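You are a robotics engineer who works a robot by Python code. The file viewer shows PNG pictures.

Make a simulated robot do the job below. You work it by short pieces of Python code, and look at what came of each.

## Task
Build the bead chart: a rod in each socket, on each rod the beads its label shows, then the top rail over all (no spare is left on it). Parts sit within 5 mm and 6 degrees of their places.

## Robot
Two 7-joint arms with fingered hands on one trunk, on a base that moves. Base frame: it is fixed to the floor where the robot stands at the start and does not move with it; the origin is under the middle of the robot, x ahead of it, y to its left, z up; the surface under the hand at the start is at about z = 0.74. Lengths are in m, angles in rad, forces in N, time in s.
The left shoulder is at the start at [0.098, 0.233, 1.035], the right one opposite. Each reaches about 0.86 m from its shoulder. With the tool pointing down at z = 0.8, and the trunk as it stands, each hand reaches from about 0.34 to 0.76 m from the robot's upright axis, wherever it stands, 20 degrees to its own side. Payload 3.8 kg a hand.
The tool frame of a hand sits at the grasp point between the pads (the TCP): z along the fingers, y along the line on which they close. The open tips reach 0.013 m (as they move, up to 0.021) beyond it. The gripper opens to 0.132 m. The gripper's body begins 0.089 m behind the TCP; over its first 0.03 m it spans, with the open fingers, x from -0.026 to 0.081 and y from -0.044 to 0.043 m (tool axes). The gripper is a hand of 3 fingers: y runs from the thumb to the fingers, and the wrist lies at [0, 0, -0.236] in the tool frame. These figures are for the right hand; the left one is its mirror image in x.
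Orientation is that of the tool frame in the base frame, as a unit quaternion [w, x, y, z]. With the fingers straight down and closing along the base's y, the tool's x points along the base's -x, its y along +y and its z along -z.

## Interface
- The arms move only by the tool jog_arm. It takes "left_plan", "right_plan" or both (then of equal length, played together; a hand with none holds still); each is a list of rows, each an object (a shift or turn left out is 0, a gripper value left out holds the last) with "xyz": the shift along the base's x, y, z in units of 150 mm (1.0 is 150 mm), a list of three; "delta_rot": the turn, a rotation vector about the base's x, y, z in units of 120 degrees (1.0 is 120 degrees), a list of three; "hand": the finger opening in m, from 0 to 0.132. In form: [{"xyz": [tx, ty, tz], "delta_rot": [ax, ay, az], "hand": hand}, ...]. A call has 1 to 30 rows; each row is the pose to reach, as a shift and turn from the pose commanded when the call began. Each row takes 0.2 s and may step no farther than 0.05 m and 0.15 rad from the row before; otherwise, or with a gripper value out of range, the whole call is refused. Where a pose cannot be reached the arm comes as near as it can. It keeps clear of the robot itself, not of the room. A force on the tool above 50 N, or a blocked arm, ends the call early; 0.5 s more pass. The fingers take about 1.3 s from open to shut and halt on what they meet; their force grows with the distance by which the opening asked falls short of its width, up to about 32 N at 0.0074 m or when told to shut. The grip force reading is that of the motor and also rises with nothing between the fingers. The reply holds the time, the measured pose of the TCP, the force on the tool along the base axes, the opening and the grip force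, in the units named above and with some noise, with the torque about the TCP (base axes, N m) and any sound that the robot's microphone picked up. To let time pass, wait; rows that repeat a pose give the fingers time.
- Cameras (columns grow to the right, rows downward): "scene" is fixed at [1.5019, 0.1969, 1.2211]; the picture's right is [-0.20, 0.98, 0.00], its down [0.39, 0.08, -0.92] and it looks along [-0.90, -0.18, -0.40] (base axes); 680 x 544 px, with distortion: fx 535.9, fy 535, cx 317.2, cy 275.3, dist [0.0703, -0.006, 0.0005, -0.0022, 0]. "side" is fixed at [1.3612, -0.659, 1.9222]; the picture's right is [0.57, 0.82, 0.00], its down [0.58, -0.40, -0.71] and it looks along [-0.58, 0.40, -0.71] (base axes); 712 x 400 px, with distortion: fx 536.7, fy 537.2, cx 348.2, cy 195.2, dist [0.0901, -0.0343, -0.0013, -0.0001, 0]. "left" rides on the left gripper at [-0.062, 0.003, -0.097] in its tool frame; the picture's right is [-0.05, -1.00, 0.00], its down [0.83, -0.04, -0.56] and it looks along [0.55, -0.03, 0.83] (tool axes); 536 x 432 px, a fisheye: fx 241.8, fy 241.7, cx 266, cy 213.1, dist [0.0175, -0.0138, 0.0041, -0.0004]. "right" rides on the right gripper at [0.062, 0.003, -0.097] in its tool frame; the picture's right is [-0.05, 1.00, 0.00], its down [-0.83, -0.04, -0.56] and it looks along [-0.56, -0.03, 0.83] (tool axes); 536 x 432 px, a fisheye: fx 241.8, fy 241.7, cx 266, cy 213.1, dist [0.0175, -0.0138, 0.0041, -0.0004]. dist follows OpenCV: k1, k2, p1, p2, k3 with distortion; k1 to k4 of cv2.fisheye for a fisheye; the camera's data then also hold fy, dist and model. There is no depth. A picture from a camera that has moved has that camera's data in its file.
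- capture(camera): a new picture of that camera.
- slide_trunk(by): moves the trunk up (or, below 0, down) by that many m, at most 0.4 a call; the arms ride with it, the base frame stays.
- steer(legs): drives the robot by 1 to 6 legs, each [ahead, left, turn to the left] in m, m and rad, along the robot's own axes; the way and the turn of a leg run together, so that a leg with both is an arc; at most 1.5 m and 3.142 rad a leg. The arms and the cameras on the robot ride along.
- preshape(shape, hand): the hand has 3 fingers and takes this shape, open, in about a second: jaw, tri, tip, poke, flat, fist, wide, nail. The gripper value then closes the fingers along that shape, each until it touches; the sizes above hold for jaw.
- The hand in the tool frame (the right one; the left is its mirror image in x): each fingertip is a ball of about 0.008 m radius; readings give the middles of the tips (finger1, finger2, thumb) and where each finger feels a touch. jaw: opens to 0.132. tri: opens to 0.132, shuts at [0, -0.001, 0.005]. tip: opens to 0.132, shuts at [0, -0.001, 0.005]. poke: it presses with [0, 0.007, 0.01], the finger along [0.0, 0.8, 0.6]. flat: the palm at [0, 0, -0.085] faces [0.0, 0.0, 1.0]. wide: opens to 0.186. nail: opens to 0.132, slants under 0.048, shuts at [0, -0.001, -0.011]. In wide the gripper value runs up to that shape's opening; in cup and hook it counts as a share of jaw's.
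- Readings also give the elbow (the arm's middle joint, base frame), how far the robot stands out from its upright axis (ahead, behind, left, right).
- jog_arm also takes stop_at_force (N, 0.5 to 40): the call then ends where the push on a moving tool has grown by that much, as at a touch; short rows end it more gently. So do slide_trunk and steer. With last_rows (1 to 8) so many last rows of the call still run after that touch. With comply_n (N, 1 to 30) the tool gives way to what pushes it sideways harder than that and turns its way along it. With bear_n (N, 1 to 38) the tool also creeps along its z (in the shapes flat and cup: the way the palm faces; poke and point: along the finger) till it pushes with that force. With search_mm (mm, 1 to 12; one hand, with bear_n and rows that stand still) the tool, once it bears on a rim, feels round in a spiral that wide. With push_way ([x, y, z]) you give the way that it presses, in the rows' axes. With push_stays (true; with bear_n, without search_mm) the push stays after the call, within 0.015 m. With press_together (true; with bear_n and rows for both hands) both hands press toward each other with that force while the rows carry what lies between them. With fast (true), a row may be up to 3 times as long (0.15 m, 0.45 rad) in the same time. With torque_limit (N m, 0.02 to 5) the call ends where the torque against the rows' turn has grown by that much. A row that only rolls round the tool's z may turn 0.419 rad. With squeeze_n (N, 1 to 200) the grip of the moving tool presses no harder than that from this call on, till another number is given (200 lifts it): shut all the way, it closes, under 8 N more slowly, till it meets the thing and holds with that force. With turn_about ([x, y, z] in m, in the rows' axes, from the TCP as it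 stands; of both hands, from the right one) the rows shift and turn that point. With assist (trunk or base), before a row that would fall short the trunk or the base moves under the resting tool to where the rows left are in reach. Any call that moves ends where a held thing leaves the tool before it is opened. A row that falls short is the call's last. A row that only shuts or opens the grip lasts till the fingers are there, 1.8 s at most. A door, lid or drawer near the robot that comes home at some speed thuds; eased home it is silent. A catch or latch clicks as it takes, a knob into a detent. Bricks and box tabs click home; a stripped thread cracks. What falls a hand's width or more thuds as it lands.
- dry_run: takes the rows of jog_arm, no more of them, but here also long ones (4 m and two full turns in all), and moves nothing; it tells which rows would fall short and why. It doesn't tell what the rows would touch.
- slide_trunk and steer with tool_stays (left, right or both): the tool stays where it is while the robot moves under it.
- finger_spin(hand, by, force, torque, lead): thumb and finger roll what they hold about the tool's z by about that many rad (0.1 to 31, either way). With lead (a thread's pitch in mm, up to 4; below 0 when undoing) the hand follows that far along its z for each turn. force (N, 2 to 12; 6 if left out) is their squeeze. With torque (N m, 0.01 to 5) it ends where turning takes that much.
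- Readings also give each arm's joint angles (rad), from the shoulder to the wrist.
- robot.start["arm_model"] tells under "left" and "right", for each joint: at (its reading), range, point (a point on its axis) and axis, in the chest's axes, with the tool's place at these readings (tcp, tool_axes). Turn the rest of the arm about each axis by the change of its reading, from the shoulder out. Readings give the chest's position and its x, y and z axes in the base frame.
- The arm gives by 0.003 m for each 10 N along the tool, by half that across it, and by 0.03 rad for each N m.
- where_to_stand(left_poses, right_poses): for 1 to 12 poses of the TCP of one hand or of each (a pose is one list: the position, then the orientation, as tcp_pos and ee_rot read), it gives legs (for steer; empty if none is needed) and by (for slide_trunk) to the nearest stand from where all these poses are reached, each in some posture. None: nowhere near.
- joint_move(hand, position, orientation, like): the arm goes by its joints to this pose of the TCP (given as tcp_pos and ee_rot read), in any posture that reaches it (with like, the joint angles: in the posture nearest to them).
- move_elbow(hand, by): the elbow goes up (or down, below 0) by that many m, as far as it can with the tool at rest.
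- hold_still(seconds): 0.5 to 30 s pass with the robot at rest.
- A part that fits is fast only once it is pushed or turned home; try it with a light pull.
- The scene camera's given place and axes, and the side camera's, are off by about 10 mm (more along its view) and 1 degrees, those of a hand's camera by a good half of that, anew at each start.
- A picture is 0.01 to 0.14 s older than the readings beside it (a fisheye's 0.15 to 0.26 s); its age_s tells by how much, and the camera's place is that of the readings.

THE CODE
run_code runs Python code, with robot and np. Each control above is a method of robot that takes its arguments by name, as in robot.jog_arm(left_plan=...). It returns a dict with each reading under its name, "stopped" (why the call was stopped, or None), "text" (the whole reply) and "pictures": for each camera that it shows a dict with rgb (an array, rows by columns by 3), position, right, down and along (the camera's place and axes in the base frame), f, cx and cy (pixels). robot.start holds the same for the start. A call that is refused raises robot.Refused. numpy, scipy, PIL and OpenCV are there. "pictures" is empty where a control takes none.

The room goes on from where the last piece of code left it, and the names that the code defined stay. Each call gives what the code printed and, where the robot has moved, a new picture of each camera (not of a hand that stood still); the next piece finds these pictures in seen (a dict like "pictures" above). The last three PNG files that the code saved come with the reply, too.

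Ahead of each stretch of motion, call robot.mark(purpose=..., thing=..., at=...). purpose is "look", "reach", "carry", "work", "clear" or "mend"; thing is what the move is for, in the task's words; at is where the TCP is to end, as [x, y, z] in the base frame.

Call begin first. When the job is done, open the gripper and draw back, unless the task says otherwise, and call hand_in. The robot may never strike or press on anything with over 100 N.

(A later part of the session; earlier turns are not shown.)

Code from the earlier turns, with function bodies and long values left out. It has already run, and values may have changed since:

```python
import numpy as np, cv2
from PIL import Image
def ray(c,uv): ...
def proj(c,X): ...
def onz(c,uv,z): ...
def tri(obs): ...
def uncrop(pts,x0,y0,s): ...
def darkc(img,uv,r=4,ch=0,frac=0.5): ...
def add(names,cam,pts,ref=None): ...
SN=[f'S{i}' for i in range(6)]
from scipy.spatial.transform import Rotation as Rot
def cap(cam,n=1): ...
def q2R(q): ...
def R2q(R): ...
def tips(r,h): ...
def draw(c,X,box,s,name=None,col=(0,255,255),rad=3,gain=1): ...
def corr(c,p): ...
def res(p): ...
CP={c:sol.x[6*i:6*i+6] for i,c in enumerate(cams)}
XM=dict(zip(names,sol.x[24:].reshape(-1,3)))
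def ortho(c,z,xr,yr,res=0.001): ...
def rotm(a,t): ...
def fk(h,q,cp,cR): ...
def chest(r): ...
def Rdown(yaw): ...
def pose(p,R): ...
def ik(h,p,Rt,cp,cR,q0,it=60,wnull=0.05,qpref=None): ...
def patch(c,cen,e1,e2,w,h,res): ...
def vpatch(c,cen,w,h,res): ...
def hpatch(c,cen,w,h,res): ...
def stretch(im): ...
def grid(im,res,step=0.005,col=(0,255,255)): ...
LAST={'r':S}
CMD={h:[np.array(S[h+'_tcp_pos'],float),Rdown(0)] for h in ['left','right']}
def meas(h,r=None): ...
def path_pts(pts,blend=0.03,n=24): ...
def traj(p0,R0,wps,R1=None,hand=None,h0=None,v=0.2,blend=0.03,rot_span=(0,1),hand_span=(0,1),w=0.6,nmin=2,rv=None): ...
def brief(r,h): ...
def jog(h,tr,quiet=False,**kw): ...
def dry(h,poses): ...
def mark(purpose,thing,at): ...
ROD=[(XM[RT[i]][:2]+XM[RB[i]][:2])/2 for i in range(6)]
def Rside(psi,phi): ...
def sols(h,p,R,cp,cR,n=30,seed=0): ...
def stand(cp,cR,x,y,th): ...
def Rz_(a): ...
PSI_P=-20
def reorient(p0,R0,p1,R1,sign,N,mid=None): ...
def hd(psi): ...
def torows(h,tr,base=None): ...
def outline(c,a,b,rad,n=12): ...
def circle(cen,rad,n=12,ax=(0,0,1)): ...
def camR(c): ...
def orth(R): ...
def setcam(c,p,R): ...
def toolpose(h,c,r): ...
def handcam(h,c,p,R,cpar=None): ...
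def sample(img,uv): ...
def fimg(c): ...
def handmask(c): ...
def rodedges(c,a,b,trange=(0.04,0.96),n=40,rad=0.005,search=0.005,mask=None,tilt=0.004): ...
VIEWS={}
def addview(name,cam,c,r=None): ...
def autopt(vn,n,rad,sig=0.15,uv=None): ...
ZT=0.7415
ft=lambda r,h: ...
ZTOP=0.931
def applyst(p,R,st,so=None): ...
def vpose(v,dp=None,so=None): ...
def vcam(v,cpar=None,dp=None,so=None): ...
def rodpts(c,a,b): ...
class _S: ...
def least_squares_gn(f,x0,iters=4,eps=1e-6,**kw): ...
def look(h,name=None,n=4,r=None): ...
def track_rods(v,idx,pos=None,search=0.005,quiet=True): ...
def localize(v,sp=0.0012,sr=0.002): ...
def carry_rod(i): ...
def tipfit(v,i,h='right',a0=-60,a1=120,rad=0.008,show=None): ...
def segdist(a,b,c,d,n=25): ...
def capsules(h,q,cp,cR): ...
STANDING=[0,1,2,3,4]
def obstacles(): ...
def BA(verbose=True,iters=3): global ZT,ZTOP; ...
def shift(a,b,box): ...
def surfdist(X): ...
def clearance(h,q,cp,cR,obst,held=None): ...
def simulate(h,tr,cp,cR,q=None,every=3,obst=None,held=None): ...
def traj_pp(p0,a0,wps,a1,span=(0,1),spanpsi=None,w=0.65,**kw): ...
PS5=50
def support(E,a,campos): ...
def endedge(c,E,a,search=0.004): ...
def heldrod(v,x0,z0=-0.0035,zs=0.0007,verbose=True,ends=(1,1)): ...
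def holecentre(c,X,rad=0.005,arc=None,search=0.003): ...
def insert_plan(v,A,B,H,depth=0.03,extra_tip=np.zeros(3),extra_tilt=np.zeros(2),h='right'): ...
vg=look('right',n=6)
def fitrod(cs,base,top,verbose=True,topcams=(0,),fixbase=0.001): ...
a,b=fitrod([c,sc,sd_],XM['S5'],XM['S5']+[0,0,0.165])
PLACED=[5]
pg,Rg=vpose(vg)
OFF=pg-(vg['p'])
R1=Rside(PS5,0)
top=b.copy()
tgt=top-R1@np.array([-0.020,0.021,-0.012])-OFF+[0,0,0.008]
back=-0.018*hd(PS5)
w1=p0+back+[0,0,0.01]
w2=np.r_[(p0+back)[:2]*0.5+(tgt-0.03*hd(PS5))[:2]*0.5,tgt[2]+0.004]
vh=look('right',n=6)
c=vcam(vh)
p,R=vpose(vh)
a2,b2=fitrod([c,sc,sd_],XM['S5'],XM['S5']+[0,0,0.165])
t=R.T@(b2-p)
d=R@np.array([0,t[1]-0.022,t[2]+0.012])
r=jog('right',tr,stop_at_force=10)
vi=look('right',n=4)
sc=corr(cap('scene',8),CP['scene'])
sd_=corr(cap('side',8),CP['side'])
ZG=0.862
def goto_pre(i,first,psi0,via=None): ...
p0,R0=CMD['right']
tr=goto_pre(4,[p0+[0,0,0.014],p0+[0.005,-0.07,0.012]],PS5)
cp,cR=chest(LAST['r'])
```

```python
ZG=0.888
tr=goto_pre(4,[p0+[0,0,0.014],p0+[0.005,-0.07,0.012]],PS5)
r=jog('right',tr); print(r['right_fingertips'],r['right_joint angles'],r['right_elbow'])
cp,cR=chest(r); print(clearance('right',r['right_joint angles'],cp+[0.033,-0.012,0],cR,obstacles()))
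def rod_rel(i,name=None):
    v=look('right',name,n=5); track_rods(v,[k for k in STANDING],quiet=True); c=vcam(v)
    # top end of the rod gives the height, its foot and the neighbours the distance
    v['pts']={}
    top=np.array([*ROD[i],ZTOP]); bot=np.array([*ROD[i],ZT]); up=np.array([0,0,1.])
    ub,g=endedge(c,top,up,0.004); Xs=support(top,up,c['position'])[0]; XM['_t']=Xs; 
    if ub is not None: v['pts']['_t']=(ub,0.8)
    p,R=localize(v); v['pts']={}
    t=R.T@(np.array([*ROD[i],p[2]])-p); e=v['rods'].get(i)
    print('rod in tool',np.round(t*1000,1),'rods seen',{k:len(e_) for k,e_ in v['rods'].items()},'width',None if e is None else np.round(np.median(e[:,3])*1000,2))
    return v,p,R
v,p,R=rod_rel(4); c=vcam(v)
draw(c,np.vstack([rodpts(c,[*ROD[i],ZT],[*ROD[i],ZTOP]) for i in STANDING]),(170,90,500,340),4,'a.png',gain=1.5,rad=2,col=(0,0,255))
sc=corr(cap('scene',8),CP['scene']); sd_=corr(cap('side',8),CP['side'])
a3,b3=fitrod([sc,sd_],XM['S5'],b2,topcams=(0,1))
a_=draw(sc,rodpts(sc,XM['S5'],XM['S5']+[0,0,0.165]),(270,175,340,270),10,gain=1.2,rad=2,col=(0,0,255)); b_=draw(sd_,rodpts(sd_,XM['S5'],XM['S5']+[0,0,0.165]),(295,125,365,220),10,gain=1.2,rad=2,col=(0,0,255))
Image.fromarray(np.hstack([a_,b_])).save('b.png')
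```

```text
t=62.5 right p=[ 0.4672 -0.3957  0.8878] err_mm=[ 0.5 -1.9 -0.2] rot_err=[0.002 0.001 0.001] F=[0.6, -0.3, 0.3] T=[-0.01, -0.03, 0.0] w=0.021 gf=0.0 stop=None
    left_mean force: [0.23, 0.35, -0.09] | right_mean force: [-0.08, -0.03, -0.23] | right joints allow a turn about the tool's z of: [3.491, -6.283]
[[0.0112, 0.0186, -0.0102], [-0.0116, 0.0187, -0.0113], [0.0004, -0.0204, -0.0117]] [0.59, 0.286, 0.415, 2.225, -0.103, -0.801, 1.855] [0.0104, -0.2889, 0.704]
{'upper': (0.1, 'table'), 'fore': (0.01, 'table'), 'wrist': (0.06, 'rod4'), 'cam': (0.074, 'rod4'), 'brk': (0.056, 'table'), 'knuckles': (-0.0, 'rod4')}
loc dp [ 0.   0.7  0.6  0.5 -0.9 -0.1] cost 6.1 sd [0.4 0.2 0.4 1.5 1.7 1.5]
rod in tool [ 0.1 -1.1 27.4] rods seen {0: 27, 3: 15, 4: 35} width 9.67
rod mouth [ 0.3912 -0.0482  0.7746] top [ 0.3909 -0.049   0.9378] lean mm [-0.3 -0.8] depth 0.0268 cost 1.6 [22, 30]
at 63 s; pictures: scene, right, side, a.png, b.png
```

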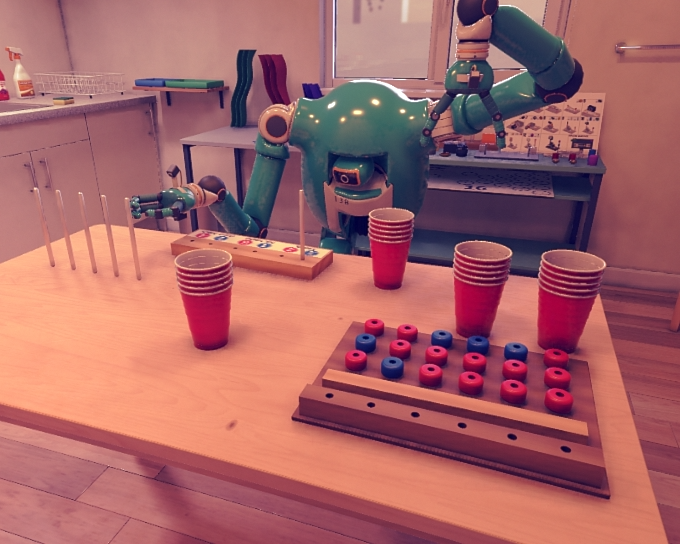

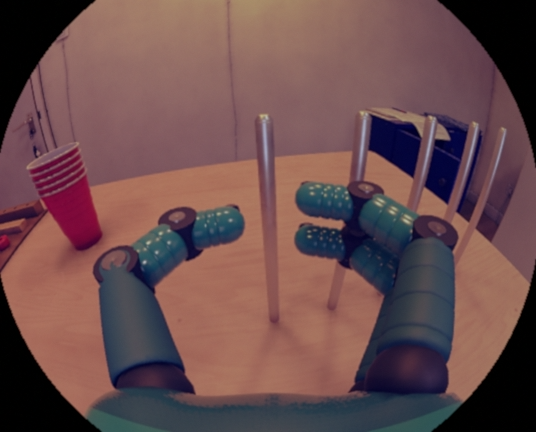

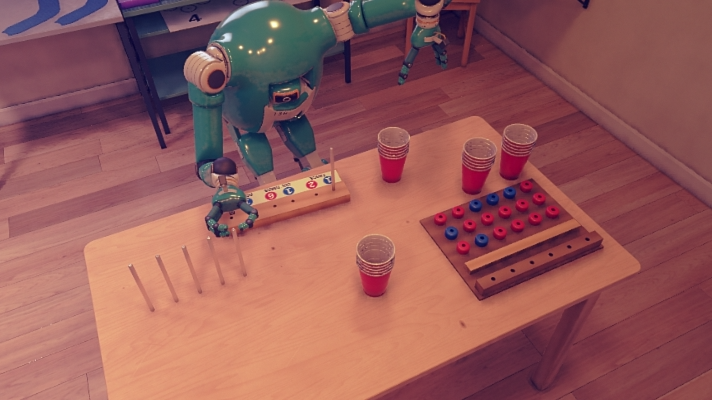

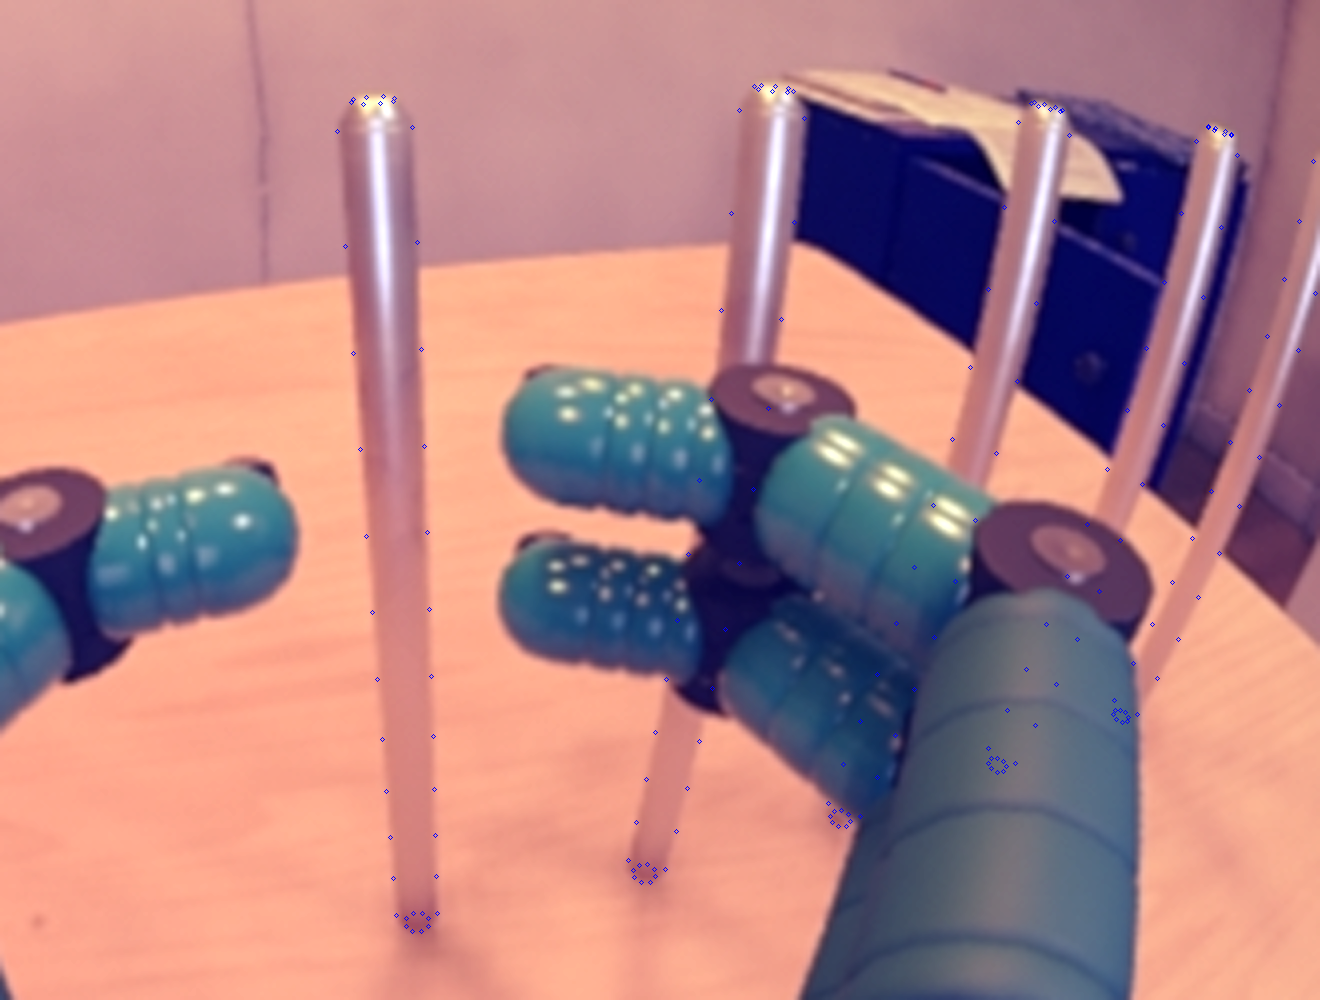

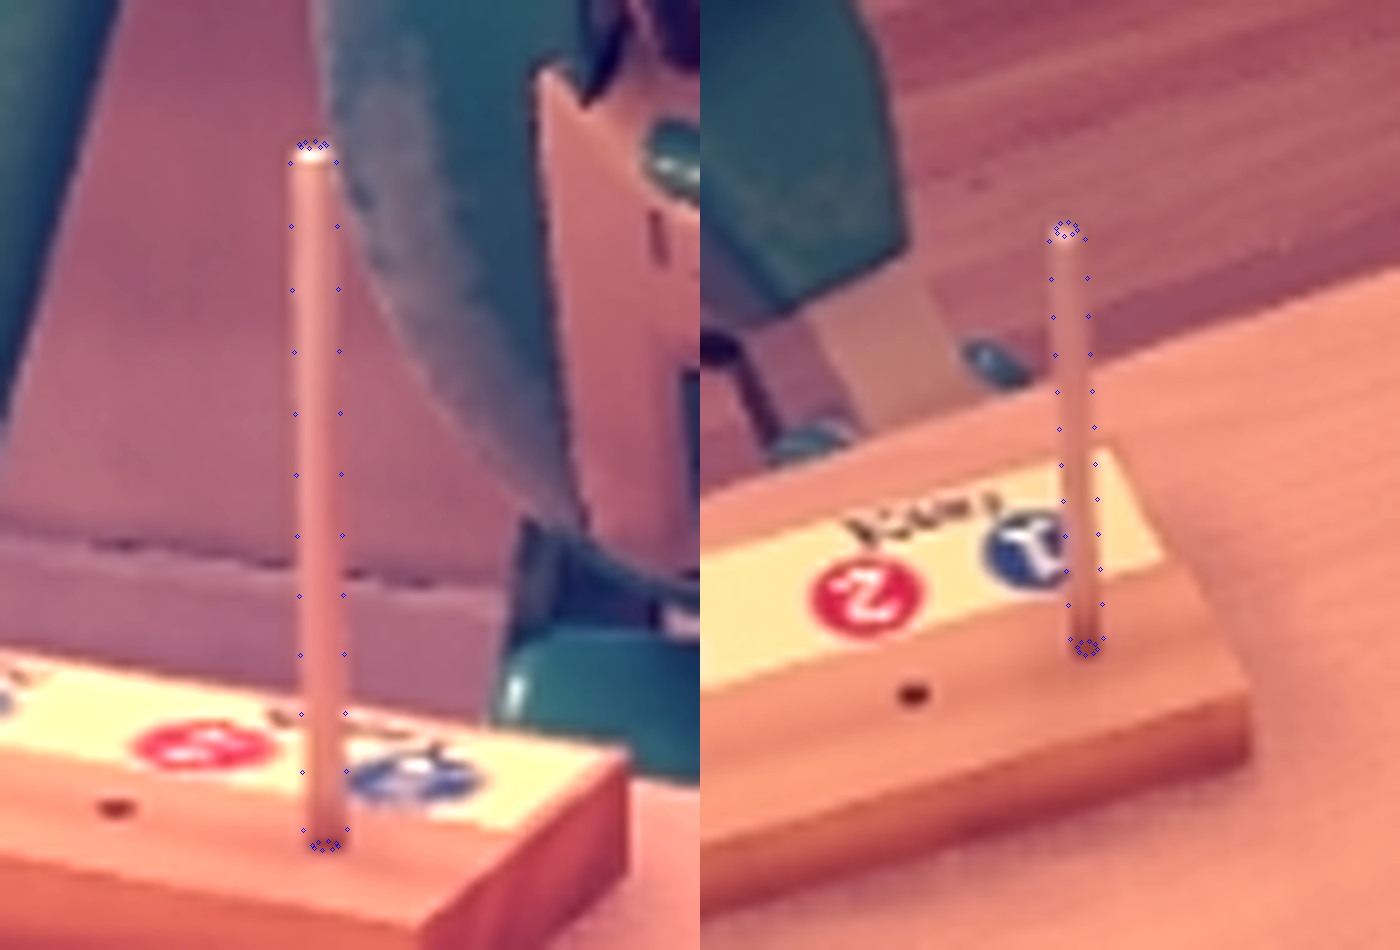

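```python
r=robot.move_elbow(hand='right',by=0.09); LAST['r']=r; brief(r,'right'); print(r['right_joint angles'],r['right_elbow'])
GPN=np.array([0,-0.0007,-0.0068])
def approach_rod(i,p,R):
    d=np.r_[ROD[i]-(p+R@GPN)[:2],0]; p0,R0=CMD['right']
    lat=R[:,1]*(d@R[:,1]); lat[2]=0
    tr=traj(p0,R0,[p0+lat+(d-lat)*0.4,p0+d],v=0.06,blend=0.01); tr+=[tr[-1]]*2
    return jog('right',tr)
dm=meas('right')[0]-meas('right',v['r'])[0]; print('moved by',dm)
r=approach_rod(4,p,R)
v,p,R=rod_rel(4); c=vcam(v)
draw(c,np.vstack([rodpts(c,[*ROD[i],ZT],[*ROD[i],ZTOP]) for i in STANDING]),(170,90,500,380),4,'a.png',gain=1.5,rad=2,col=(0,0,255))
cp,cR=chest(r); print(clearance('right',r['right_joint angles'],cp,cR,obstacles()))
```

```text
t=64.0 right p=[ 0.4663 -0.3958  0.8887] err_mm=[-0.4 -2.   0.7] rot_err=[ 0.002  0.001 -0.002] F=[-0.3, 0.3, -0.9] T=[0.03, 0.02, 0.0] w=0.021 gf=0.0 stop=None
[0.445, 0.853, 0.099, 2.217, -0.367, -0.958, 2.658] [-0.0086, -0.4413, 0.792]
moved by [-0.0009 -0.0001  0.0009]
t=65.5 right p=[ 0.5    -0.4074  0.8874] err_mm=[ 1.  -2.3 -0.6] rot_err=[0.002 0.001 0.001] F=[-0.3, -0.6, 0.0] T=[-0.01, -0.01, 0.01] w=0.021 gf=0.0 stop=None
    left_mean force: [-0.1, 0.27, 0.01] | right_mean force: [-0.1, 0.12, -0.35] | right joints allow a turn about the tool's z of: [3.665, -6.283]
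loc dp [-0.1  1.   0.9  0.3 -0.   0.8] cost 15.4 sd [0.3 0.2 0.3 1.4 1.6 1.3]
rod in tool [-0.  -0.9 -7.4] rods seen {0: 33, 1: 8, 3: 20, 4: 37} width 9.7
{'upper': (0.112, 'table'), 'fore': (0.032, 'table'), 'wrist': (0.06, 'rod4'), 'cam': (0.074, 'rod4'), 'brk': (0.056, 'table'), 'knuckles': (0.0, 'rod4')}
at 66 s; pictures: scene, right, side, a.png
```

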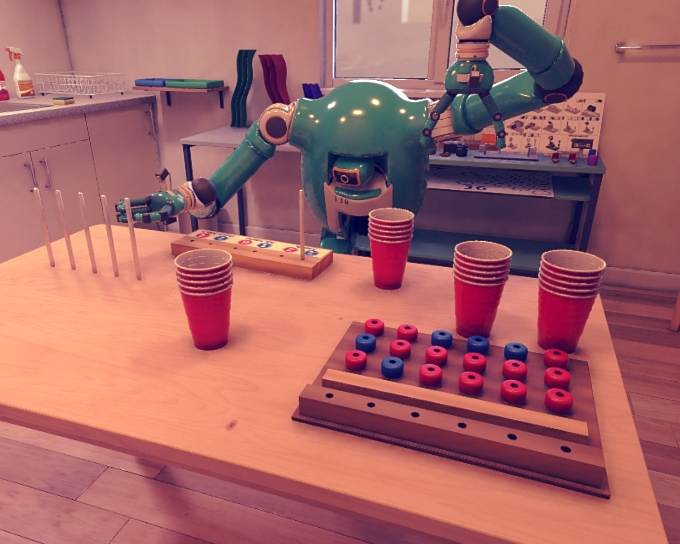

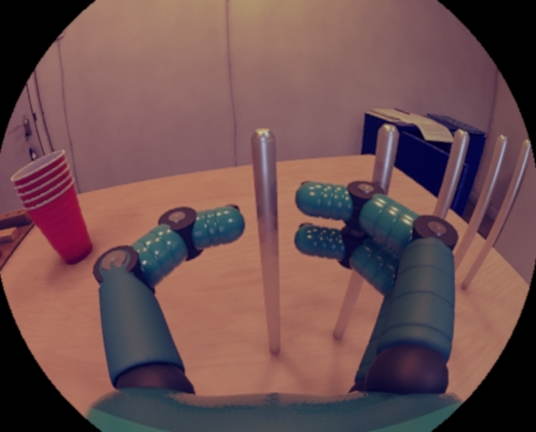

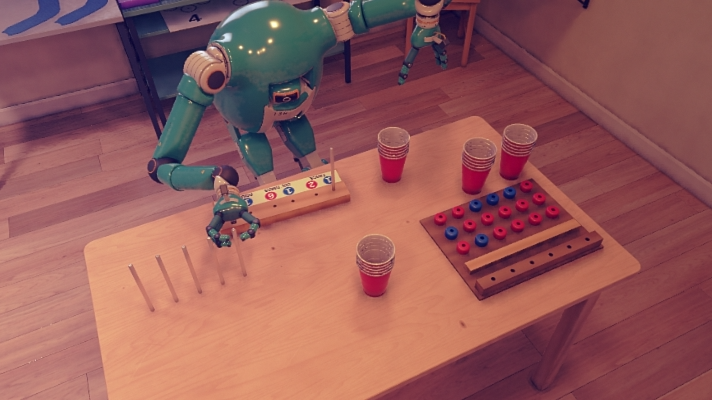

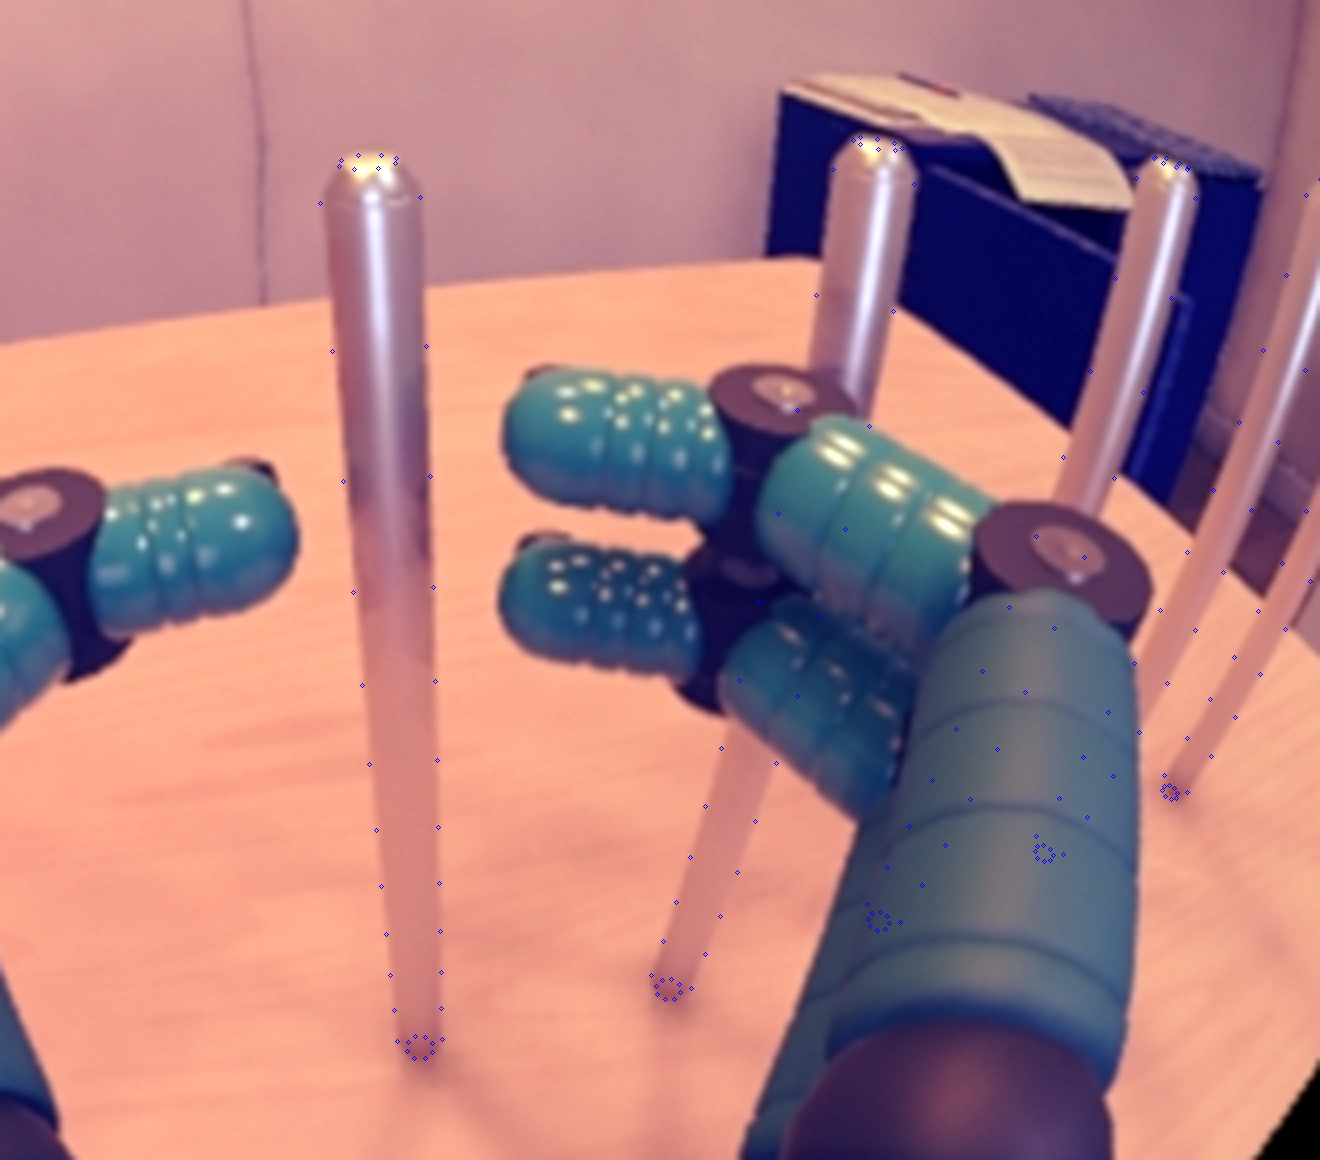

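```python
p0,R0=CMD['right']; x_bot=ZT-p[2]; print(x_bot)
r=jog('right',[(p0,R0,0.0)]*2,squeeze_n=5); print(r['right_fingertips'])
v=look('right',n=4); A,B=heldrod(v,x_bot,z0=-0.005)
```

```text
-0.1482173183356459
t=66.9 right p=[ 0.5    -0.4074  0.8874] err_mm=[ 1.  -2.3 -0.6] rot_err=[0.002 0.001 0.001] F=[0.1, -0.1, 0.6] T=[-0.03, -0.04, -0.02] w=0.0034 gf=4.9 stop=None
    left_mean force: [0.03, -0.08, 0.26] | right_mean force: [-0.13, -0.16, 0.05] | right_touch: [[0.0109, 0.0032, -0.0026], [-0.0118, 0.0035, -0.0037], [-0.0006, -0.0061, -0.0046]] | right joints allow a turn about the tool's z of: [3.665, -6.283]
[[0.0122, 0.0087, -0.0116], [-0.0123, 0.0088, -0.0106], [-0.0001, -0.0121, -0.0123]]
held: bottom [-148.    -1.    -6.9] top [42.  -1.3 -4.6] tilt deg [-0.09  0.68] n 41 w 9.75 cost 3.4 edge 11.3 22.3
at 67 s; pictures: scene, right, side
```

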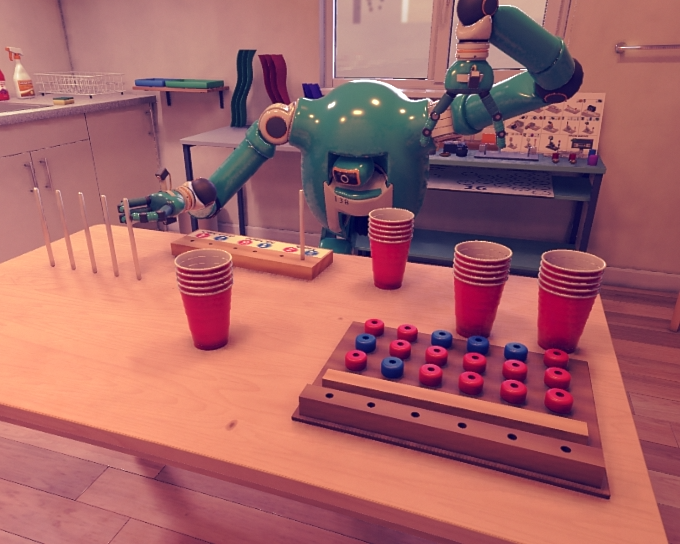

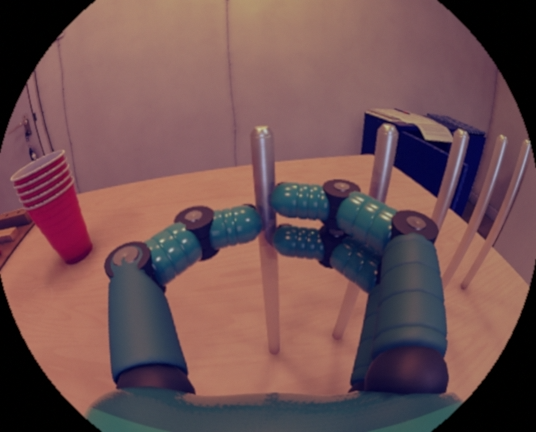

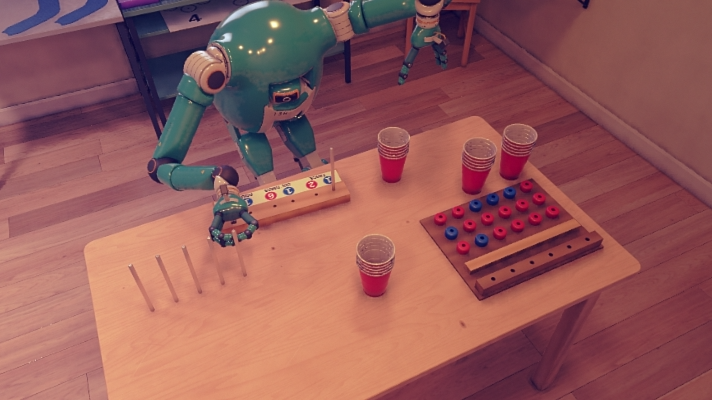

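```python
PSI_S={4:50,3:48,2:45,1:42,0:40}
def carry_rod(i,x_bot,check=True):
    p0,R0=CMD['right']; ps=PSI_S[i]; s=XM[SN[i]]; off=LOFF
    tgt=s+[0,0,0.017-x_bot]+0.0055*hd(ps)-off
    mark('carry','rod',tgt-[0,0,0.041])
    up=p0+[-0.012,0.005,0]; up[2]=tgt[2]+0.012
    wps=[p0+[0,0,0.012],up,tgt-0.04*hd(ps)+[0.012,0,0.008],tgt]
    tr=traj_pp(p0,(PSI_P,0),wps,(ps,0),spanpsi=(0.15,0.93),v=0.16,blend=[0.006,0.03,0.03]); tr=[(p,R,0.0) for p,R,g in tr]; tr+=[tr[-1]]*2
    if i in STANDING: STANDING.remove(i)
    if check:
        cp,cR=chest(LAST['r']); simulate('right',tr,cp,cR,every=4,held=(np.array([0.04,0,-0.005]),np.array([x_bot,0,-0.005]),0.005))
    return jog('right',tr,squeeze_n=10)
LOFF=vpose(v)[0]+[-0.0001,0.001,0.0009]-CMD['right'][0]; print(LOFF)
def measure_hover(i,x_bot,show=True):
    v=look('right',n=6); A,B=heldrod(v,x_bot,z0=-0.0052); c=vcam(v); p,R=vpose(v)
    H,rr,n,sd=holecentre(c,XM[SN[i]]); Aw,Bw=p+R@A,p+R@B
    print('hole',H,round(rr*1000,2),n,round(sd,2),'tip-hole',np.round((Aw-H)*1000,1),'tilt',np.round(np.degrees((Bw-Aw)[:2]/0.19),2))
    if show:
        u=proj(c,H)[0].astype(int); a=draw(c,np.r_[rodpts(c,Aw,Bw),circle(H,rr,16)],(u[0]-22,u[1]-32,u[0]+22,u[1]+12),12,gain=1.5,rad=2,col=(0,0,255))
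        u=proj(c,Bw)[0].astype(int); b=draw(c,rodpts(c,Aw,Bw),(u[0]-22,u[1]-14,u[0]+22,u[1]+30),12,gain=1.3,rad=2,col=(0,0,255))
        Image.fromarray(np.hstack([a,b])).save('a.png')
    return v,A,B,H
r=carry_rod(4,x_bot); print(r['right_joint angles'],r['right_elbow'])
if not r['stopped']: v,A,B,H=measure_hover(4,x_bot)
```

```text
[ 0.0007 -0.0015  0.0007]
3 [ 0.56  0.92  0.17  2.27 -0.14 -1.05  2.51] 0.0 0.0 elbow [ 0.03 -0.45  0.81] [('knuckles', (0.047, 'rod3')), ('held', (0.057, 'table'))]
7 [ 0.36  1.04  0.23  2.41  0.12 -0.72  2.5 ] 0.0 0.0 elbow [-0.02 -0.48  0.84] [('held', (0.055, 'table')), ('fore', (0.113, 'table'))]
11 [ 0.23  1.29  0.21  2.39  0.36 -0.22  2.48] 0.0 0.0 elbow [-0.03 -0.52  0.92] [('held', (0.02, 'table')), ('knuckles', (0.109, 'set5'))]
15 [ 0.54  1.36 -0.15  2.38  0.38 -0.11  2.47] 0.0 0.0 elbow [ 0.03 -0.51  0.93] [('held', (0.013, 'table')), ('knuckles', (0.057, 'set5'))]
18 [ 0.58  1.34 -0.19  2.38  0.38 -0.14  2.46] 0.0 0.0 elbow [ 0.04 -0.51  0.92] [('held', (0.011, 'table')), ('knuckles', (0.05, 'set5'))]
t=70.9 right p=[ 0.3829 -0.0972  0.9391] err_mm=[ 1.9 -1.3 -0. ] rot_err=[ 0.003  0.003 -0.004] F=[-0.1, 0.6, 0.2] T=[-0.01, -0.03, -0.01] w=0.0019 gf=10.1 stop=None
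    left_mean force: [0.14, 0.05, 0.04] | right_mean force: [0.19, -0.17, -0.53] | right_touch: [[0.0122, 0.0032, -0.0031], [-0.0105, 0.0024, -0.0026], [0.0009, -0.0067, -0.0032]] | right joints allow a turn about the tool's z of: [1.745, -6.283]
[0.576, 1.335, -0.18, 2.37, 0.405, -0.136, 2.426] [0.0401, -0.5099, 0.9201]
held: bottom [-148.3   -1.3   -6.7] top [41.7 -0.8 -4.9] tilt deg [0.14 0.54] n 41 w 9.87 cost 13.7 edge 42.3 28.6
hole [ 0.3785 -0.1027  0.7746] 4.53 36 0.13 tip-hole [-1.7  0.7 16.3] tilt [0.63 0.2 ]
at 71 s; pictures: scene, right, side, a.png
```

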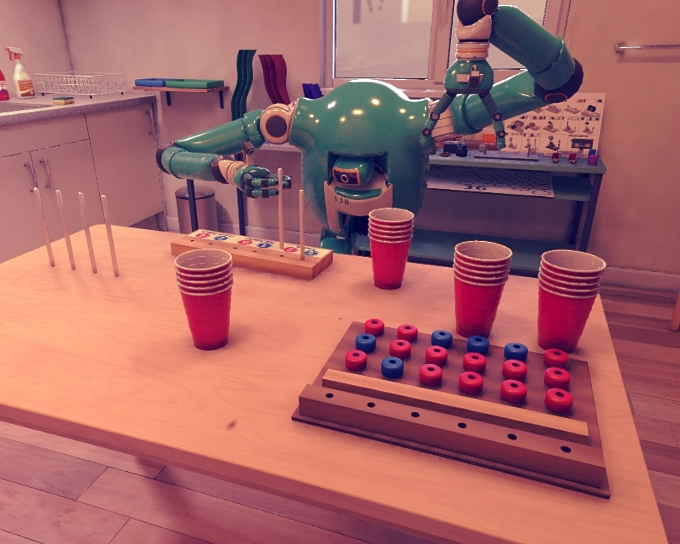

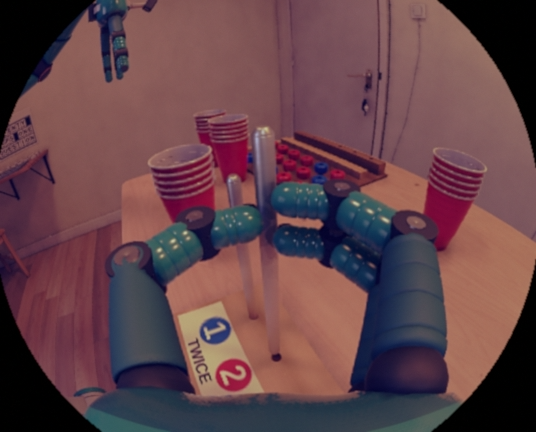

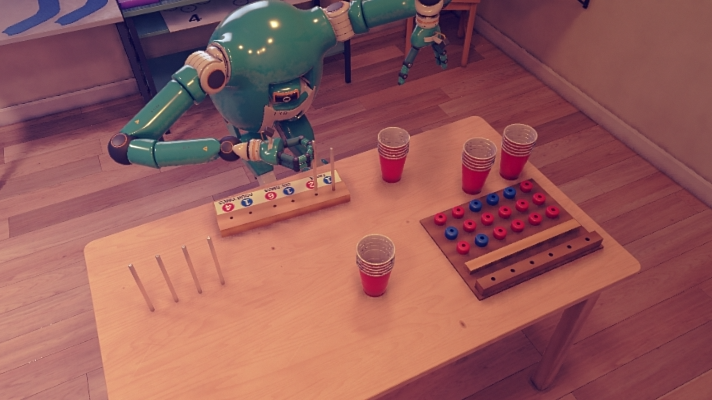

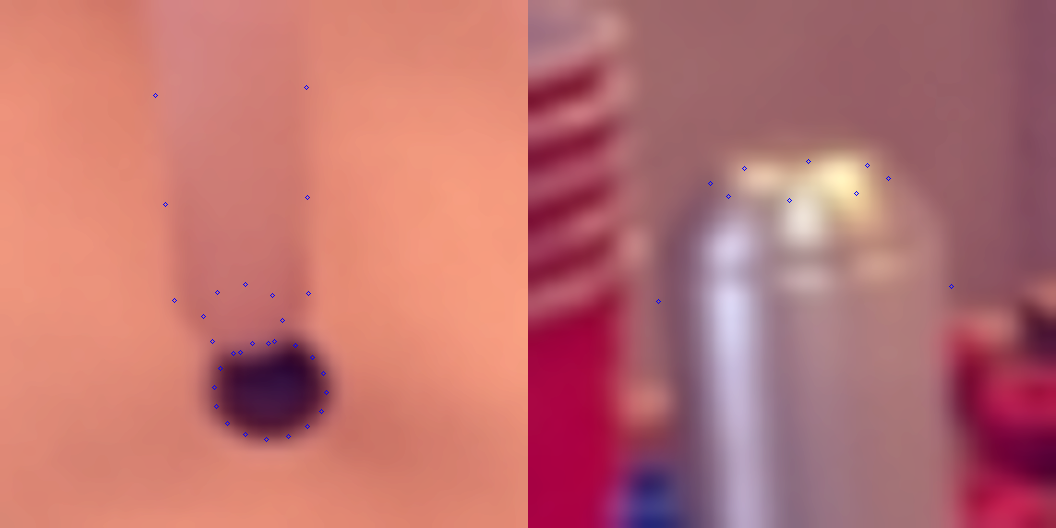

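```python
def insert(v,A,B,H,depth=0.0245):
    p,R=vpose(v); Aw,Bw=p+R@A,p+R@B; ax=(Bw-Aw)/np.linalg.norm(Bw-Aw); pc,Rc=CMD['right']; lever=Aw-p; hgt=Aw[2]-H[2]
    zs=np.linspace(hgt,-depth,10)[1:]; tr=[]
    for k,z in enumerate(zs):
        f=min(1,(k+1)/2); tip=np.r_[Aw[:2]+(H[:2]-Aw[:2])*f,H[2]+z]; d=Rot.from_rotvec(np.cross(ax,[0,0,1])*f).as_matrix()
        tr.append((pc+(tip-d@lever)-p,d@Rc,None))
    r=jog('right',tr,stop_at_force=2.5)
    dep=v['p'][2]-r['right_tcp_pos'][2]-hgt
    v2=look('right',n=3); sh=None
    cc=handcam('right',v2['c'],np.zeros(3),np.eye(3)); ub,g=endedge(cc,B,(B-A)/0.19,0.004); sh=None if ub is None else ub-v['ends'][1]
    print('depth',round(dep,4),'top moved px',sh,'fingertips',r['right_fingertips'])
    return r,dep,sh
r,dep,sh=insert(v,A,B,H)
```

```text
t=73.1 right p=[ 0.3803 -0.0985  0.8986] err_mm=[-0.7 -1.3  0.2] rot_err=[-0.001  0.005 -0.005] F=[1.1, 0.0, 0.0] T=[-0.05, -0.02, -0.01] w=0.0019 gf=9.7 stop=None
    right_touch: [[0.0108, 0.002, -0.0028], [-0.0144, 0.0039, -0.0036], [0.0016, -0.0059, -0.0028]] | right joints allow a turn about the tool's z of: [1.92, -6.283]
depth 0.0243 top moved px [-0.0159  0.1243] fingertips [[0.0126, 0.0095, -0.0099], [-0.0116, 0.0091, -0.0109], [0.0009, -0.0118, -0.0113]]
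at 73 s; pictures: scene, right, side
```

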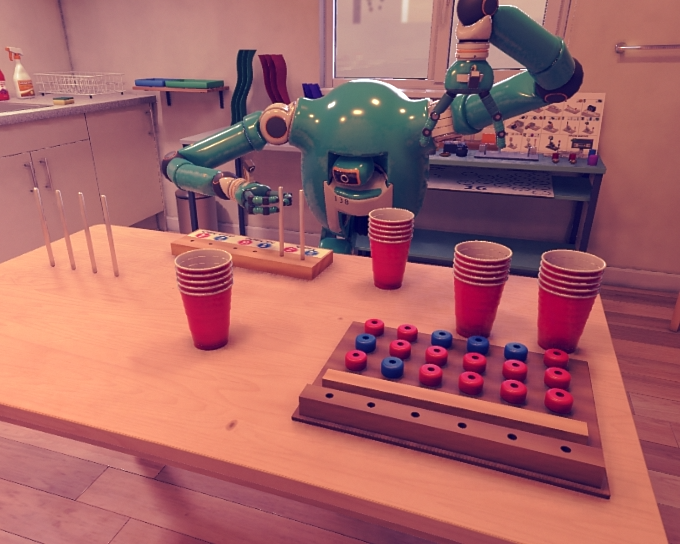

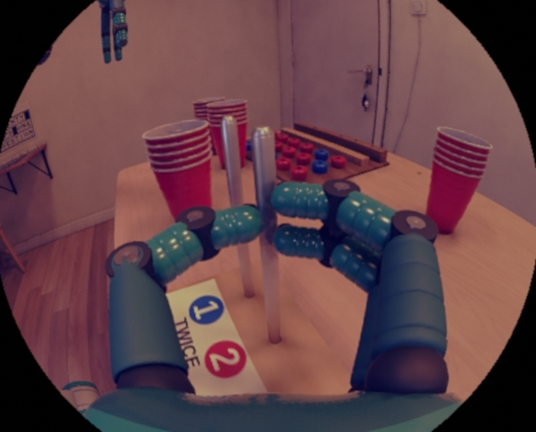

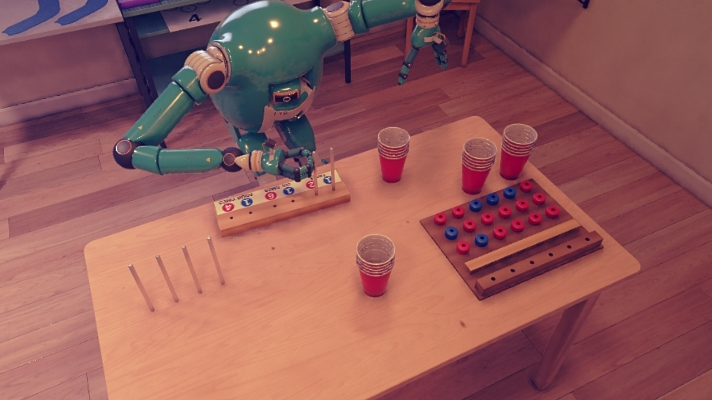

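```python
def release_and_next(j,i):
    p0,R0=CMD['right']; ps=PSI_S[j]; PLACED.append(j)
    mark('clear','rod',p0-0.03*hd(ps))
    jog('right',[(p0,R0,0.022)],quiet=True)
    pre=np.array([*ROD[i],ZG])-0.028*hd(PSI_P)-LOFF
    mark('reach','rod',pre+0.035*hd(PSI_P))
    wps=[p0-0.035*hd(ps),pre-0.035*hd(PSI_P)+[0,0.01,0.004],pre]
    tr=traj_pp(p0,(ps,0),wps,(PSI_P,0),spanpsi=(0.18,0.9),v=0.18,blend=[0.015,0.03]); tr=[(p,R,0.022) for p,R,g in tr]; tr+=[tr[-1]]*2
    cp,cR=chest(LAST['r']); simulate('right',tr,cp,cR,every=4)
    return jog('right',tr)
def pinch_rod(i):
    global LOFF
    v,p,R=rod_rel(i); t=R.T@(np.array([*ROD[i],p[2]])-p)
    assert abs(t[1])<0.005 and 0.02<t[2]<0.036 and i in v['rods']
    r=approach_rod(i,p,R); v,p,R=rod_rel(i); t=R.T@(np.array([*ROD[i],p[2]])-p)
    LOFF=p-CMD['right'][0]
    if abs(t[1]-GPN[1])>0.0015 or not -0.0088<t[2]<-0.0058: print('NOT CENTRED'); return None
    p0,R0=CMD['right']; xb=ZT-p[2]
    r=jog('right',[(p0,R0,0.0)]*2,squeeze_n=5); print(r['right_fingertips'])
    v=look('right',n=3); heldrod(v,xb,z0=-0.005)
    return xb
r=release_and_next(4,3); print(r['right_joint angles'],r['right_elbow'])
x_bot=pinch_rod(3)
```

```text
3 [0.21 1.38 0.01 2.28 0.38 0.15 2.39] 0.0 0.0 elbow [-0.02 -0.52  0.94] [('knuckles', (0.061, 'set4')), ('brk', (0.065, 'table'))]
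7 [ 0.04  1.09  0.28  2.34  0.34 -0.15  2.31] 0.0 0.0 elbow [-0.09 -0.5   0.88] [('brk', (0.063, 'table')), ('wrist', (0.073, 'table'))]
11 [ 0.19  0.72  0.34  2.4   0.07 -0.61  2.26] 0.0 0.0 elbow [-0.09 -0.43  0.78] [('brk', (0.061, 'table')), ('wrist', (0.071, 'table'))]
15 [ 0.37  0.6   0.38  2.25 -0.14 -0.78  2.25] 0.0 0.0 elbow [-0.05 -0.39  0.75] [('fore', (0.052, 'table')), ('brk', (0.057, 'table'))]
19 [ 0.41  0.63  0.39  2.16 -0.11 -0.74  2.26] 0.0 0.0 elbow [-0.03 -0.4   0.75] [('knuckles', (0.036, 'rod3')), ('fore', (0.042, 'table'))]
t=78.6 right p=[ 0.4586 -0.4521  0.8866] err_mm=[ 2.5 -0.5 -0.7] rot_err=[0.    0.003 0.005] F=[0.7, -0.6, 0.0] T=[0.02, -0.02, -0.02] w=0.0224 gf=0.1 stop=None
    left_mean force: [-0.39, -0.14, 0.1] | right_mean force: [-0.34, 0.06, 0.19] | right joints allow a turn about the tool's z of: [3.665, -6.283]
[0.396, 0.686, 0.365, 2.155, -0.136, -0.745, 2.332] [-0.0347, -0.4098, 0.7604]
loc dp [-0.1  0.5  0.4  0.3  0.2 -0.1] cost 2.0 sd [0.4 0.2 0.4 1.5 1.8 2. ]
rod in tool [ 0.1  0.9 27.4] rods seen {2: 15, 3: 35} width 9.65
t=80.1 right p=[ 0.4888 -0.4648  0.8876] err_mm=[ 1.1 -0.1  0.3] rot_err=[0.    0.001 0.005] F=[0.1, 0.0, 0.2] T=[0.0, -0.01, -0.01] w=0.0224 gf=0.0 stop=None
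    left_mean force: [-0.34, 0.24, -0.36] | right_mean force: [0.04, 0.09, 0.11] | right joints allow a turn about the tool's z of: [3.665, -6.283]
loc dp [-0.1 -0.   0.8 -0.1 -0.2  0.2] cost 2.7 sd [0.3 0.2 0.3 1.4 1.7 1.6]
rod in tool [-0.  -1.2 -6.3] rods seen {0: 8, 2: 19, 3: 38} width 9.79
t=81.8 right p=[ 0.4887 -0.4648  0.8874] err_mm=[ 1.  -0.1  0.1] rot_err=[0.001 0.004 0.002] F=[-0.2, -0.3, -0.3] T=[0.02, 0.0, 0.0] w=0.002 gf=4.4 stop=None
    left_mean force: [-0.12, 0.09, -0.14] | right_mean force: [-0.12, 0.04, 0.11] | right_touch: [[0.0108, 0.0031, -0.0031], [-0.0127, 0.0042, -0.0031], [-0.0049, -0.0068, -0.0028]] | right joints allow a turn about the tool's z of: [3.665, -6.283]
[[0.0117, 0.0085, -0.0117], [-0.0127, 0.008, -0.0115], [-0.0001, -0.0121, -0.0112]]
held: bottom [-147.3   -1.4   -5.3] top [42.7 -1.4 -4.9] tilt deg [0.   0.13] n 41 w 9.7 cost 3.1 edge 9.9 21.4
at 82 s; pictures: scene, right, side
```

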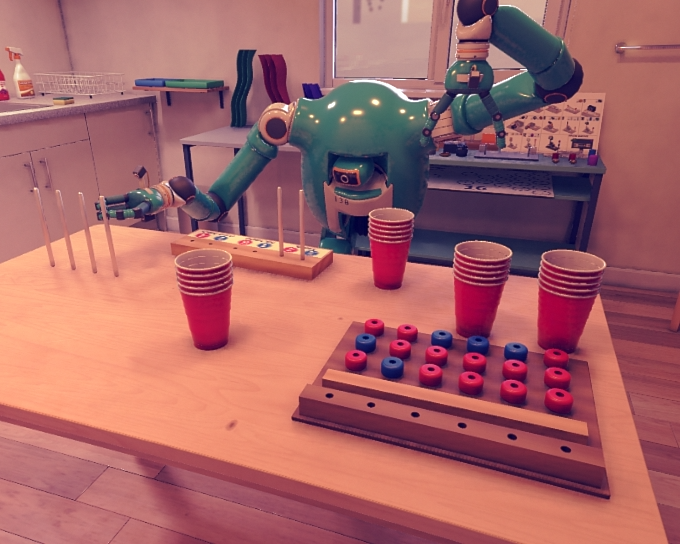

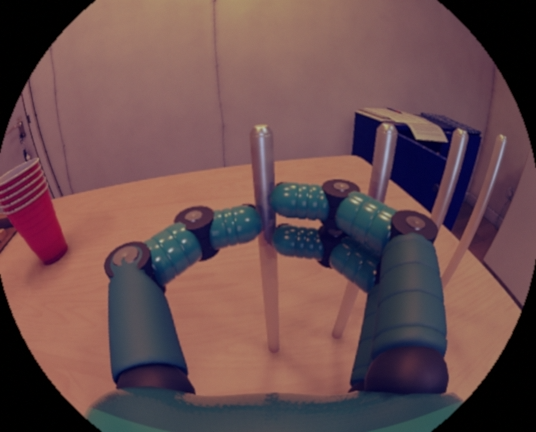

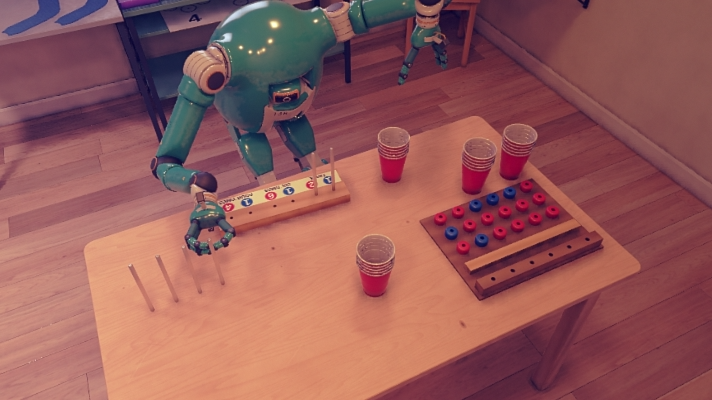

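```python
GPN=np.array([0,-0.0009,-0.0073])
r=carry_rod(3,x_bot); print(r['right_joint angles'],r['right_elbow'])
if not r['stopped']: v,A,B,H=measure_hover(3,x_bot)
```

```text
3 [ 0.45  0.84  0.4   2.22  0.06 -0.87  2.3 ] 0.0 0.0 elbow [-0.01 -0.44  0.79] [('knuckles', (0.051, 'rod2')), ('held', (0.056, 'table'))]
7 [ 0.14  1.01  0.48  2.34  0.45 -0.48  2.25] 0.0 0.0 elbow [-0.08 -0.49  0.85] [('held', (0.049, 'table')), ('brk', (0.116, 'table'))]
11 [-0.18  1.4   0.51  2.3   0.7   0.11  2.23] 0.0 0.0 elbow [-0.08 -0.53  0.98] [('held', (0.019, 'table')), ('knuckles', (0.114, 'set4'))]
15 [0.11 1.47 0.2  2.34 0.73 0.11 2.17] 0.0 0.0 elbow [-0.03 -0.53  0.97] [('held', (0.01, 'table')), ('knuckles', (0.066, 'set4'))]
17 [0.11 1.47 0.2  2.34 0.73 0.11 2.17] 0.0 0.0 elbow [-0.03 -0.53  0.97] [('held', (0.01, 'table')), ('knuckles', (0.066, 'set4'))]
t=83.7 right p=[ 0.4433 -0.3946  0.9513] err_mm=[0. 0. 0.] rot_err=[-0.001  0.006 -0.944] F=[-0.6, 0.2, 0.2] T=[-0.01, 0.01, 0.04] w=0.0 gf=9.9 stop=stopped in row 8 (right hand): the held thing left the tool; the commanded pose is now the measured one
    right joints allow a turn about the tool's z of: [4.014, -6.283] | heard: thud | stopped in row 8 (right hand): the held thing left the tool; the commanded pose is now the measured one
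[0.319, 0.904, 0.436, 2.307, 0.202, -0.756, 2.313] [-0.0411, -0.4636, 0.8142]
at 84 s; pictures: scene, right, side
```

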